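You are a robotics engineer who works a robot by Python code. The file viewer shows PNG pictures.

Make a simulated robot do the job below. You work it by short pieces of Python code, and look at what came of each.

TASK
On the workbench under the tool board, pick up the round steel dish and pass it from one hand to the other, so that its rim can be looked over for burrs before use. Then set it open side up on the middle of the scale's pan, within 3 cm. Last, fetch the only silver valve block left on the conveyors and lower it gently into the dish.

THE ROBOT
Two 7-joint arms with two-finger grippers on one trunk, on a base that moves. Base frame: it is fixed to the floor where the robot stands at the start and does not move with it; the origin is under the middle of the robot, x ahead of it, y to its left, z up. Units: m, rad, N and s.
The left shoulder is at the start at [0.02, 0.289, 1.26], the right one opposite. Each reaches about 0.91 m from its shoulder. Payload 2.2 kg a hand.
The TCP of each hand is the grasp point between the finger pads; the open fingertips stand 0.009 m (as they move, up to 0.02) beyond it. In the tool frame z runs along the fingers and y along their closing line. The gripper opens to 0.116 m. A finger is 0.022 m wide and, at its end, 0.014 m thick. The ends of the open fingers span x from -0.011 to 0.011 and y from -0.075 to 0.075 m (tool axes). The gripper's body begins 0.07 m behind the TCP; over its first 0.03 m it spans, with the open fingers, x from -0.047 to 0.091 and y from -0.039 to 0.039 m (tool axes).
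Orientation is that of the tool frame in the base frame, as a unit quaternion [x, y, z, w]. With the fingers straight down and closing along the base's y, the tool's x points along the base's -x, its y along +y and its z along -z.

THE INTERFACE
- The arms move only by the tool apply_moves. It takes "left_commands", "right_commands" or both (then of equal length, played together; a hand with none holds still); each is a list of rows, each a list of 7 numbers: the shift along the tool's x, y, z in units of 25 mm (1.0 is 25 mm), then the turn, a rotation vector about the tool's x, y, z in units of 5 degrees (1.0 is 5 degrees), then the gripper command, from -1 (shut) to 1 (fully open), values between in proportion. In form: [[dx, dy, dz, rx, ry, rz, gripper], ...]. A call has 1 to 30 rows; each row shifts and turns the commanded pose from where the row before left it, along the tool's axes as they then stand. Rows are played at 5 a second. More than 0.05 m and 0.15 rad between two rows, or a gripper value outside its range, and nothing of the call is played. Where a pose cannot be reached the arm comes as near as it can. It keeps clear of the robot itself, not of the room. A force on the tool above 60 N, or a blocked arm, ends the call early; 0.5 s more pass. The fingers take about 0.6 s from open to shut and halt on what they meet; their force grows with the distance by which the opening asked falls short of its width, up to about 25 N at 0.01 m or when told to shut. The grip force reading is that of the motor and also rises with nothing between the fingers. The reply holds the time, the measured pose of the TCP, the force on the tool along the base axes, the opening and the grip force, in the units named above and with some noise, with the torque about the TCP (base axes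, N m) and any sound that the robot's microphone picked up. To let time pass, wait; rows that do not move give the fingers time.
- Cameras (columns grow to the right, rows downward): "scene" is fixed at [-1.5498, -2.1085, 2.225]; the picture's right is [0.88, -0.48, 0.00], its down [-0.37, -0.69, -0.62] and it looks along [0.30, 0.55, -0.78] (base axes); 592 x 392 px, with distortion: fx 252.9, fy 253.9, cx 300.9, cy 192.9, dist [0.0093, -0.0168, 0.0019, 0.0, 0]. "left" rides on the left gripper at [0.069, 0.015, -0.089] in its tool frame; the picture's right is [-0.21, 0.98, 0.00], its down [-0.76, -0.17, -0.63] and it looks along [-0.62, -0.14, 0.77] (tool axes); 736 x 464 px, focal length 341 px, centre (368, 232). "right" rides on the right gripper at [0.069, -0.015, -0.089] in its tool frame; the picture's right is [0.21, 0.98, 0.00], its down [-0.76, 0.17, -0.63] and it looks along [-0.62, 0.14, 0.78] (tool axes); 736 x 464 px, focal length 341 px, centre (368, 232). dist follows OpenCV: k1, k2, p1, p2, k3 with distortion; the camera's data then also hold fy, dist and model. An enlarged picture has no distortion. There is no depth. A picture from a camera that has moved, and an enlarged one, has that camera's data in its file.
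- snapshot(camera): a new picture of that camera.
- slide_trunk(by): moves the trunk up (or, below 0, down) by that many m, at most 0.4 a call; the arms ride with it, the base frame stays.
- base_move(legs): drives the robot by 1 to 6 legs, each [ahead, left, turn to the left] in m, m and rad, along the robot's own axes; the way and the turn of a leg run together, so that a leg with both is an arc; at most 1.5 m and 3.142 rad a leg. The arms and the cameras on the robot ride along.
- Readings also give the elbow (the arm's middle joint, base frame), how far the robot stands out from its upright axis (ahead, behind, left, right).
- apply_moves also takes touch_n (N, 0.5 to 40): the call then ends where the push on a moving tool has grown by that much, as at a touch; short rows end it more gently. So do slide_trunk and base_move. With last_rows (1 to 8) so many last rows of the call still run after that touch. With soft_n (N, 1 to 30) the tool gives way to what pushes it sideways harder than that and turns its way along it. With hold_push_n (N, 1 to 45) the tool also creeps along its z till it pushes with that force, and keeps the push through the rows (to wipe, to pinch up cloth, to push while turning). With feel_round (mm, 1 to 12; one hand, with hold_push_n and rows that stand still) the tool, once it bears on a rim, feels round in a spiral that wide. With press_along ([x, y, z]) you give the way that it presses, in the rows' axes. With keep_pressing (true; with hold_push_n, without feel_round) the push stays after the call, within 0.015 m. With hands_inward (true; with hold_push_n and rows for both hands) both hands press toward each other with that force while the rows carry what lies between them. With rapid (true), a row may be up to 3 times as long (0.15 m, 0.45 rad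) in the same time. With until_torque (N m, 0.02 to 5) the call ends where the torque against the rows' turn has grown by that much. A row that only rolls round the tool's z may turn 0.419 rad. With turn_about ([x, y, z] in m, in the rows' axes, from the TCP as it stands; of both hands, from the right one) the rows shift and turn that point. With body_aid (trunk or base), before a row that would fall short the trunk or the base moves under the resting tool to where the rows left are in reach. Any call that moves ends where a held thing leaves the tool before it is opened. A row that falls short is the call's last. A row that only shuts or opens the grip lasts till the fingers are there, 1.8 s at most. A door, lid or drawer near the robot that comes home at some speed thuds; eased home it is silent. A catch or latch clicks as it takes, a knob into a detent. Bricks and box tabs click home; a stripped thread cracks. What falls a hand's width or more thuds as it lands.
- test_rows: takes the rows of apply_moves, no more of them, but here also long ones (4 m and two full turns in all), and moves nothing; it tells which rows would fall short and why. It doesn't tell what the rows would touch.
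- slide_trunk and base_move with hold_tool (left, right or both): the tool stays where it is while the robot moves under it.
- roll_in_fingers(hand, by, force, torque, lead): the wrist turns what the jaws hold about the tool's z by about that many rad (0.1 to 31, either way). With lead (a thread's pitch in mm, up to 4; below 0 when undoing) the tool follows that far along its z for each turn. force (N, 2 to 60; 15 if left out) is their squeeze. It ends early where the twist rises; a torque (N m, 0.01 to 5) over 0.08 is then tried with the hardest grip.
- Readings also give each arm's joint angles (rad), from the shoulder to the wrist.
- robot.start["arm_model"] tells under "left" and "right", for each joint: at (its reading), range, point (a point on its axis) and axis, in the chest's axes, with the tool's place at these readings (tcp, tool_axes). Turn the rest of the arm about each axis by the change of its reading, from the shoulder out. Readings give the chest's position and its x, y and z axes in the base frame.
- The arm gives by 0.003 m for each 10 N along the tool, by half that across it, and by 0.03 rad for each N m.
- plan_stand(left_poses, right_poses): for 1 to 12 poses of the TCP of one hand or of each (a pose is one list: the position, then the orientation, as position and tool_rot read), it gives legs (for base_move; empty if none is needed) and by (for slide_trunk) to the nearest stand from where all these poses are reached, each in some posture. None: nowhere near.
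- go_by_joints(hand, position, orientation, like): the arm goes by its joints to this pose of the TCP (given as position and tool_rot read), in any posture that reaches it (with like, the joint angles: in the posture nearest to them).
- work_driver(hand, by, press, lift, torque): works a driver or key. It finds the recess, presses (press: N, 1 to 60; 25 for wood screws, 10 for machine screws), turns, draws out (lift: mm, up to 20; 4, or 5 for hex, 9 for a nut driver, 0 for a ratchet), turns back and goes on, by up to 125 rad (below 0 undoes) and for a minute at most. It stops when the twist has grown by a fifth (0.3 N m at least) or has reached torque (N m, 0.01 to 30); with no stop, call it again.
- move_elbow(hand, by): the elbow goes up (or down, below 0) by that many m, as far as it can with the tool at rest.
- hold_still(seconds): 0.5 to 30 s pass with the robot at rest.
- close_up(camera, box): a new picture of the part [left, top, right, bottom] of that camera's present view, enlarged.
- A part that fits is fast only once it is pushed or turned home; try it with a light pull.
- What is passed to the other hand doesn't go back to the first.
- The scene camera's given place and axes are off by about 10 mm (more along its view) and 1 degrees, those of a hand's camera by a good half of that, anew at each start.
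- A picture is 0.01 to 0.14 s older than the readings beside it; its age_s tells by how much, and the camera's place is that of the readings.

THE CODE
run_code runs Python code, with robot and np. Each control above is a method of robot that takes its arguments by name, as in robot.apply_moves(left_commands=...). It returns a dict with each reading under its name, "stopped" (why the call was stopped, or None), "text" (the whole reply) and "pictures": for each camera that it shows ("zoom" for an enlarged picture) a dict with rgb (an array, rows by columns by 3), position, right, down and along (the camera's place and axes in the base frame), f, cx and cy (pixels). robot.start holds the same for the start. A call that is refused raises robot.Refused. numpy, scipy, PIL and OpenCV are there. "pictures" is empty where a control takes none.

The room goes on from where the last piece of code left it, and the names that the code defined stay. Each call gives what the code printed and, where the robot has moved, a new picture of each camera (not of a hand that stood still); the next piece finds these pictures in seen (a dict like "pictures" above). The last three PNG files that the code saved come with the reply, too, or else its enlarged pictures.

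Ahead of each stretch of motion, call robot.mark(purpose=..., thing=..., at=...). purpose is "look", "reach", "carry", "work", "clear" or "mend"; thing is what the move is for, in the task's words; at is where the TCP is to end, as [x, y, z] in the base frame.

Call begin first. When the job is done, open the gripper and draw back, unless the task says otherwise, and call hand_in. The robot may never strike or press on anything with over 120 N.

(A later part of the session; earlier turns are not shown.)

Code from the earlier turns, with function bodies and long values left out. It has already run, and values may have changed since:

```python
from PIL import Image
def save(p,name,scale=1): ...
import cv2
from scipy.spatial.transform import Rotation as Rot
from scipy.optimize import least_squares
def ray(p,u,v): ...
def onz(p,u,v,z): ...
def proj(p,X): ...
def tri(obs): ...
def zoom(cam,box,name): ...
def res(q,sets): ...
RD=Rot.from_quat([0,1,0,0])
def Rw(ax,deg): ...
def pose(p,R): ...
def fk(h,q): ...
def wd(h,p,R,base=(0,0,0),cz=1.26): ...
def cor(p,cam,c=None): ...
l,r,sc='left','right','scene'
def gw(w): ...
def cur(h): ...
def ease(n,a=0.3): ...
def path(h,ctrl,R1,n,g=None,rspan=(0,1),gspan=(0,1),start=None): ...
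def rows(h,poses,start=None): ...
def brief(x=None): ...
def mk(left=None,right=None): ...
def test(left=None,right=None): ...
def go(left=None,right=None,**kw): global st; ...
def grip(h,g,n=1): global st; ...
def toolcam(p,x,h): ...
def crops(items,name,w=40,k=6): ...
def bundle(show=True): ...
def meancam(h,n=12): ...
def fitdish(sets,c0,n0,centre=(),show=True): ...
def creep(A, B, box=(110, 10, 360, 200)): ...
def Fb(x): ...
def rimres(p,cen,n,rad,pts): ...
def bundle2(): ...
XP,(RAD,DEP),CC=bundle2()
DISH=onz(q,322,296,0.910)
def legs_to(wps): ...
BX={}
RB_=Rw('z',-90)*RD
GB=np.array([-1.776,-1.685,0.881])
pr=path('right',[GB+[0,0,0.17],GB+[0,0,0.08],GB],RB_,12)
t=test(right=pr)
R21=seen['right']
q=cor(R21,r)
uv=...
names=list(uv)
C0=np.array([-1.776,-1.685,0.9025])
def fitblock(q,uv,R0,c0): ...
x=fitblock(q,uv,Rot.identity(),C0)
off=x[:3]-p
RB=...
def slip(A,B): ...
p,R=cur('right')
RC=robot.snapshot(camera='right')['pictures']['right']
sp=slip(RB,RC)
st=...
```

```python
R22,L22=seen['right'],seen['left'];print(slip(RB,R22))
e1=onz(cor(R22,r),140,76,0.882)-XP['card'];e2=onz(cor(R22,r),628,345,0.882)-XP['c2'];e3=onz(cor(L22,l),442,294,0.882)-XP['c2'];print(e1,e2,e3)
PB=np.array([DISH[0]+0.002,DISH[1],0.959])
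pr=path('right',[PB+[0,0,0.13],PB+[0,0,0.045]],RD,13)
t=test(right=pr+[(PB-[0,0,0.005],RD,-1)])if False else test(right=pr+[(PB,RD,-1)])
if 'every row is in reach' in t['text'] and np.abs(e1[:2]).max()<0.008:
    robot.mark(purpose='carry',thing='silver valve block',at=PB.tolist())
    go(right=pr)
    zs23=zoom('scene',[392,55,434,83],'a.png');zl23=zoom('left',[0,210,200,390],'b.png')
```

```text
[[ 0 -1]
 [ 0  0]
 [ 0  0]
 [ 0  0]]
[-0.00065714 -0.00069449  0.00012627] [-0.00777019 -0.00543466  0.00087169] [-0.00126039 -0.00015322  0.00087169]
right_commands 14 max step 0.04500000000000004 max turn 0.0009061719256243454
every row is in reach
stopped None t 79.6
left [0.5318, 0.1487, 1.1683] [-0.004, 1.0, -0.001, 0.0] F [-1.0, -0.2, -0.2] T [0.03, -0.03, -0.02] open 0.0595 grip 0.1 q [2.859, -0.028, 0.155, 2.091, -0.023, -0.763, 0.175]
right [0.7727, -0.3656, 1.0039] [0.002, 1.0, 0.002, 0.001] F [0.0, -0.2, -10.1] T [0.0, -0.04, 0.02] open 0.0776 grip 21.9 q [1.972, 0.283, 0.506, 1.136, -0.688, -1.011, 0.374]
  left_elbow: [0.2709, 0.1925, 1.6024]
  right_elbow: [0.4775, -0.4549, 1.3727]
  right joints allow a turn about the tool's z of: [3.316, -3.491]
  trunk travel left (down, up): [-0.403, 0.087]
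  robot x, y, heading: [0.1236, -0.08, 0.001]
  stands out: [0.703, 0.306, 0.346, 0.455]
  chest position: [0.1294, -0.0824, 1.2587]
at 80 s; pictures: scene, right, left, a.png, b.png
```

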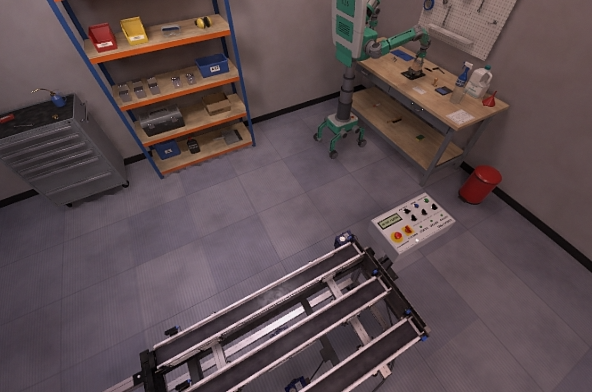

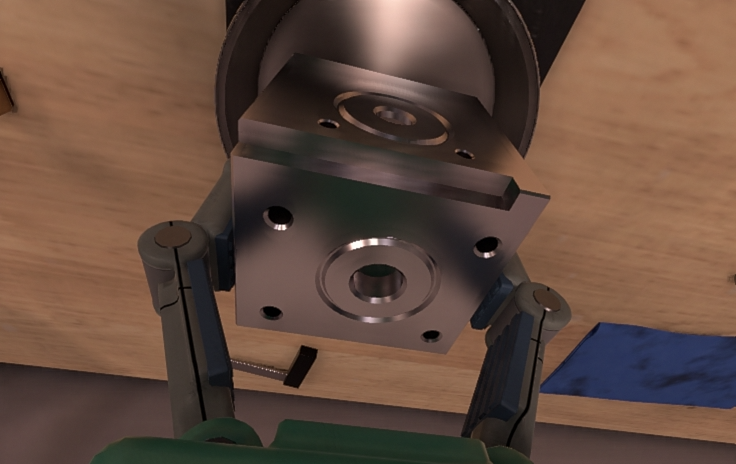

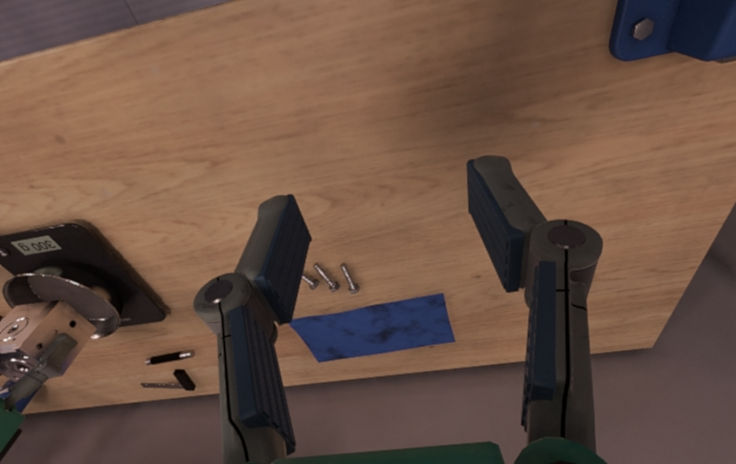

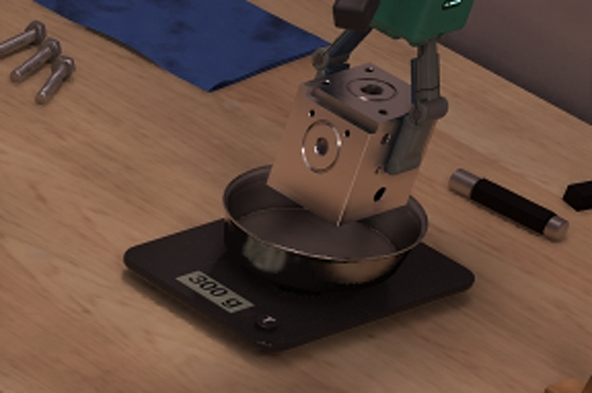

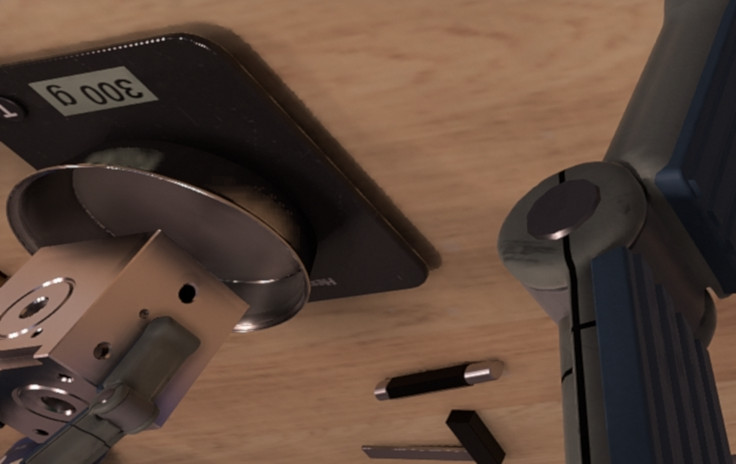

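```python
q=cor(seen['right'],r)
g=least_squares(lambda x:res([x[0],x[1],0.940,RAD],[(q,[(245,2),(224,40),(215,90),(219,135),(228,160),(512,2),(532,40),(540,85),(535,130),(526,155)])]),[0.77,-0.363]);print(g.x,np.round(g.fun,4))
print('near bottom corners',onz(q,295,53,0.956),onz(q,477,97,0.956))
tgt=np.array([g.x[0]+0.002,g.x[1],0.959])
if np.linalg.norm(tgt[:2]-PB[:2])<0.006:
    p,R=cur('right');zs_=[1.001,0.996,0.991,0.986,0.981,0.976,0.972,0.969,0.967,0.965,0.9635,0.962,0.9605,0.959,0.9575,0.956,0.9545,0.953,0.9515]
    ps=[(np.r_[p[:2]+(tgt[:2]-p[:2])*min(1,(i+1)/3),z],RD,-1) for i,z in enumerate(zs_)]
    robot.mark(purpose='carry',thing='silver valve block',at=tgt.tolist())
    go(right=ps,touch_n=7)
    zs23=zoom('scene',[392,55,434,83],'a.png');zl23=zoom('left',[0,210,200,390],'b.png')
```

```text
[ 0.76818804 -0.36254264] [-0.0003  0.     -0.0002  0.0003  0.0002  0.      0.0003  0.0002 -0.
 -0.0003]
near bottom corners [ 0.73512162 -0.40100935  0.956     ] [ 0.73491681 -0.32933252  0.956     ]
stopped stopped in row 15 (right hand): the force on the tool changed by as much as was asked; the commanded pose now lies on the row's line, as far along as the tool got t 83.1
left [0.5315, 0.149, 1.1683] [-0.004, 1.0, -0.001, 0.001] F [-0.5, 0.3, 0.0] T [-0.01, -0.01, 0.01] open 0.0595 grip 0.1 q [2.859, -0.028, 0.155, 2.089, -0.021, -0.764, 0.175]
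right [0.7705, -0.3626, 0.964] [-0.003, 1.0, 0.0, -0.001] F [-0.3, -0.4, -8.0] T [0.14, -0.11, 0.04] open 0.0776 grip 22.3 q [1.904, 0.262, 0.489, 1.114, -0.688, -0.958, 0.367]
  left_elbow: [0.2716, 0.1937, 1.6002]
  right_elbow: [0.4906, -0.4468, 1.3489]
  right joints allow a turn about the tool's z of: [3.316, -3.491]
  trunk travel left (down, up): [-0.403, 0.087]
  robot x, y, heading: [0.1235, -0.08, 0.001]
  stands out: [0.703, 0.306, 0.346, 0.446]
  chest position: [0.1286, -0.0823, 1.2583]
  stopped in row 15 (right hand): the force on the tool changed by as much as was asked; the commanded pose now lies on the row's line, as far along as the tool got
at 83 s; pictures: scene, right, a.png, b.png
```

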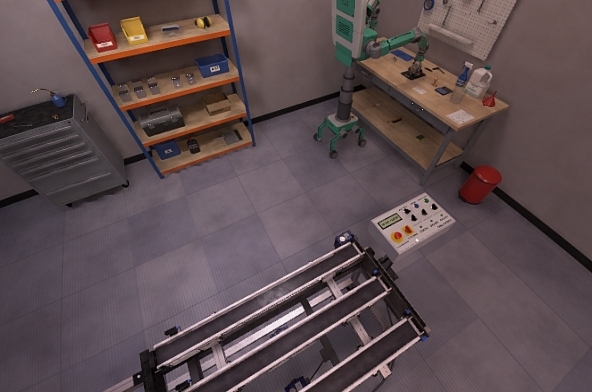

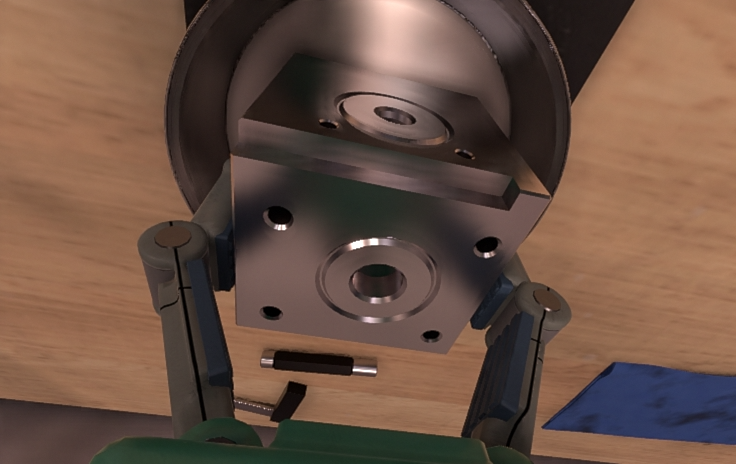

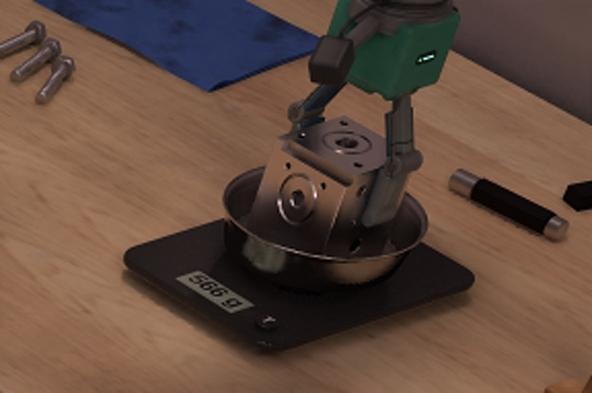

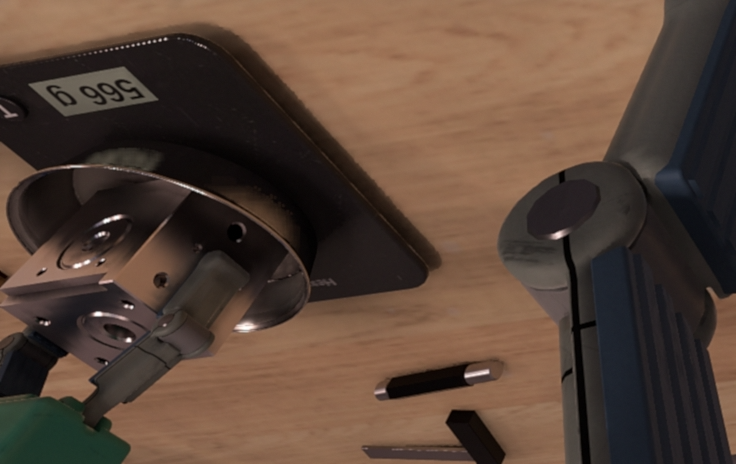

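```python
st=robot.apply_moves(right_commands=[[0,0,0.05,0,0,0,-1]]*2+[[0,0,0,0,0,0,-1]]*2);brief()
zl23=zoom('left',[0,210,200,390],'b.png')
```

```text
stopped None t 83.9
left [0.5314, 0.1485, 1.1687] [-0.004, 1.0, -0.001, 0.001] F [0.3, -0.3, -0.2] T [-0.02, 0.01, 0.01] open 0.0595 grip 0.1 q [2.859, -0.028, 0.155, 2.089, -0.021, -0.763, 0.175]
right [0.7705, -0.3626, 0.964] [-0.003, 1.0, 0.0, -0.001] F [-0.8, 0.0, -3.7] T [0.11, -0.02, -0.02] open 0.0776 grip 22.0 q [1.902, 0.26, 0.49, 1.112, -0.686, -0.96, 0.365]
  left_mean force: [0.45, -0.26, -0.04]
  left_elbow: [0.2736, 0.1934, 1.6011]
  right_mean force: [-0.1, 0.2, -3.84]
  right_elbow: [0.4875, -0.4473, 1.3482]
  right joints allow a turn about the tool's z of: [3.316, -3.491]
  trunk travel left (down, up): [-0.403, 0.087]
  robot x, y, heading: [0.1236, -0.08, 0.001]
  stands out: [0.703, 0.306, 0.346, 0.446]
  chest position: [0.1281, -0.0822, 1.2584]
at 84 s; pictures: scene, b.png
```

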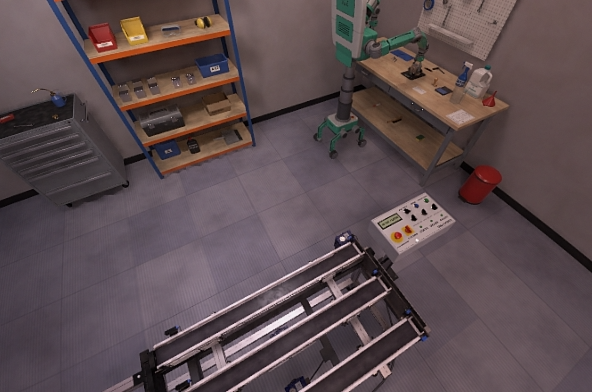

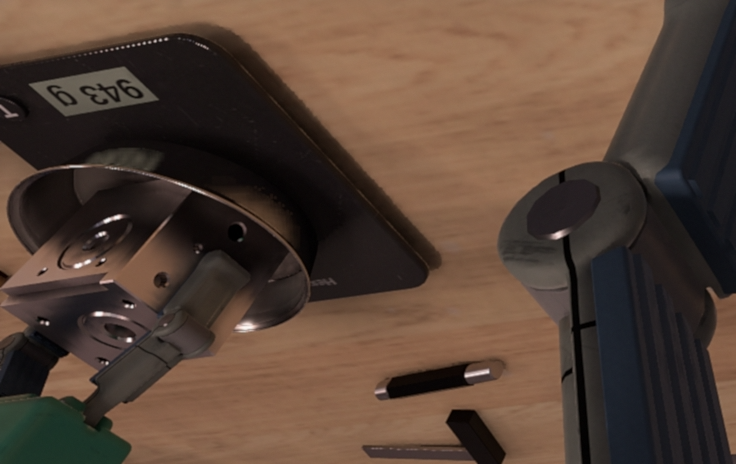

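```python
END=np.array([0.60,-0.33,1.16])
robot.mark(purpose='clear',thing='silver valve block',at=END.tolist())
grip('right',1.0)
p,R=cur('right')
go(right=path('right',[p+[0,0,0.07],p+[0,0,0.15],END],RD,11))
zs24=zoom('scene',[392,55,434,83],'a.png');zr24=zoom('right',[190,70,450,290],'b.png');zs25=zoom('scene',[340,20,520,140],'c.png')
```

```text
stopped None t 86.2
left [0.5312, 0.1489, 1.1687] [-0.004, 1.0, -0.001, 0.001] F [-0.5, 0.5, 0.1] T [0.0, -0.01, 0.01] open 0.0595 grip 0.0 q [2.857, -0.028, 0.155, 2.087, -0.023, -0.764, 0.175]
right [0.7702, -0.3626, 0.9632] [-0.003, 1.0, -0.001, 0.0] F [0.0, 0.8, -0.9] T [-0.01, 0.03, -0.01] open 0.1144 grip 0.0 q [1.904, 0.262, 0.483, 1.119, -0.689, -0.949, 0.367]
  left_mean force: [-0.08, -0.09, -0.12]
  left_elbow: [0.2736, 0.1934, 1.6011]
  right_mean force: [-0.1, -0.02, -0.83]
  right_elbow: [0.4891, -0.4469, 1.3501]
  right joints allow a turn about the tool's z of: [3.316, -3.491]
  trunk travel left (down, up): [-0.403, 0.087]
  robot x, y, heading: [0.1235, -0.08, 0.001]
  stands out: [0.701, 0.306, 0.347, 0.446]
  chest position: [0.1277, -0.0812, 1.2589]
stopped None t 88.9
left [0.5312, 0.1489, 1.1688] [-0.004, 1.0, -0.001, 0.001] F [0.3, -0.6, 0.8] T [0.01, 0.0, 0.02] open 0.0595 grip 0.0 q [2.852, -0.028, 0.155, 2.084, -0.023, -0.764, 0.175]
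right [0.6001, -0.3312, 1.1583] [0.002, 1.0, 0.0, 0.0] F [-0.1, 0.1, 0.1] T [-0.02, -0.02, 0.06] open 0.1144 grip 0.2 q [2.58, 0.382, 0.456, 1.869, -0.672, -0.977, 0.653]
  left_elbow: [0.2731, 0.1926, 1.5988]
  right_elbow: [0.3484, -0.4915, 1.5358]
  right joints allow a turn about the tool's z of: [3.316, -4.014]
  trunk travel left (down, up): [-0.403, 0.087]
  robot x, y, heading: [0.1235, -0.08, 0.001]
  stands out: [0.535, 0.306, 0.347, 0.488]
  chest position: [0.1265, -0.0809, 1.2566]
at 89 s; pictures: scene, right, a.png, b.png, c.png
```

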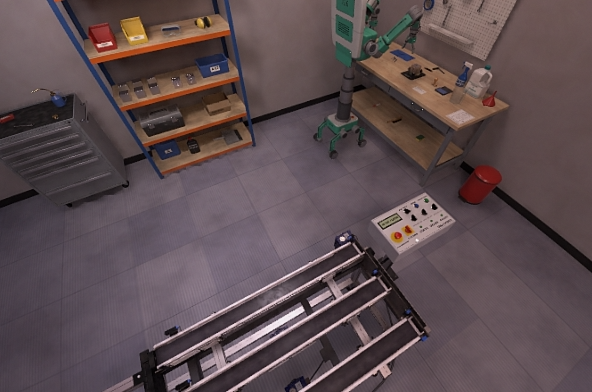

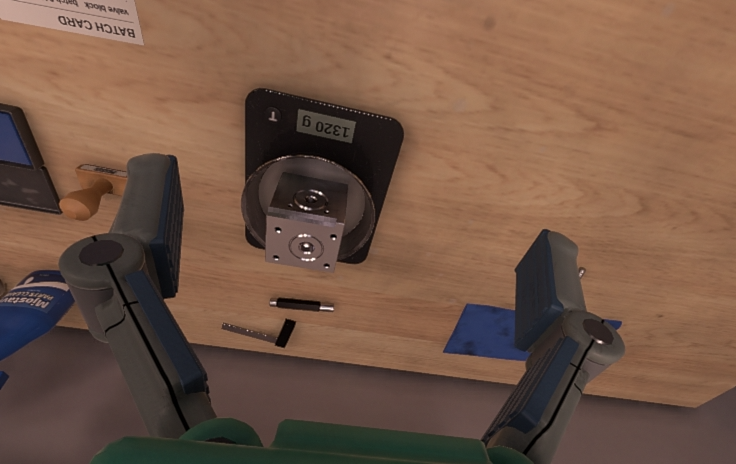

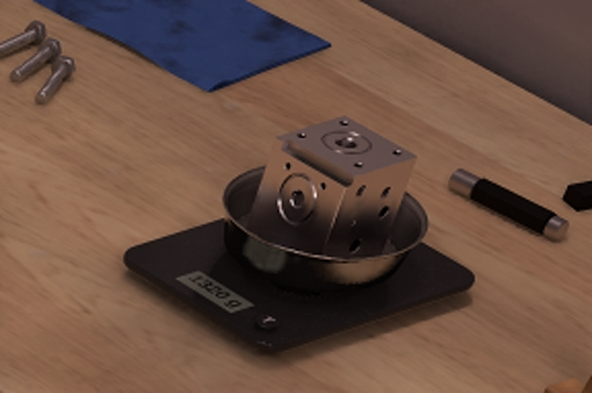

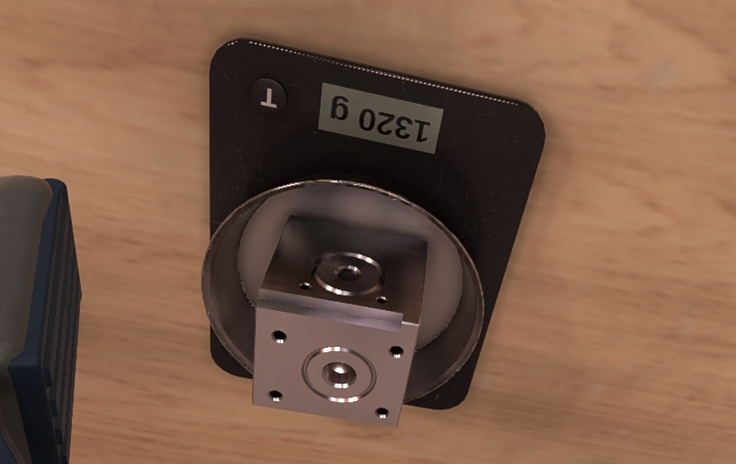

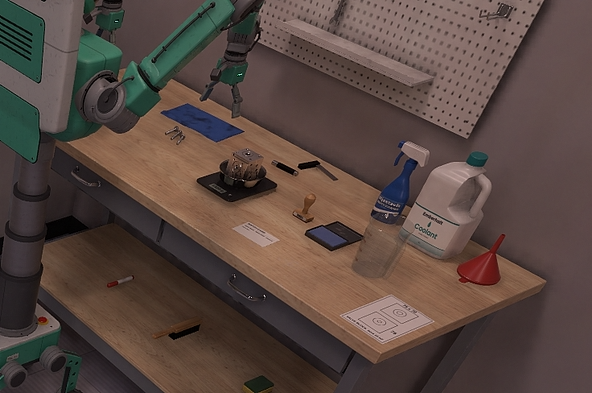

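```python
q=cor(zr24,r)
g=least_squares(lambda x:res([x[0],x[1],0.941,RAD],[(q,[(201,282),(213,235),(250,198),(325,179),(400,199),(455,243),(484,310),(470,360),(435,392),(215,333),(245,370)])]),[0.77,-0.363])
xs=np.mean([onz(q,*a,0.9)[0] for a in [(270,42),(500,95)]]),onz(q,430,409,0.9)[0]
ys=np.mean([onz(q,*a,0.9)[1] for a in [(209,90),(210,200)]]),np.mean([onz(q,*a,0.9)[1] for a in [(542,155),(500,285)]])
mid=np.array([np.mean(xs),np.mean(ys)]);print('dish',g.x,'pan middle',mid,'offset',np.linalg.norm(g.x-mid))
```

```text
dish [ 0.76875782 -0.36405237] pan middle [ 0.76161294 -0.36207043] offset 0.007414667874052024
at 89 s; pictures: none, as the robot has not moved
```

Request:
hand_in()

```text
Handed in.
```

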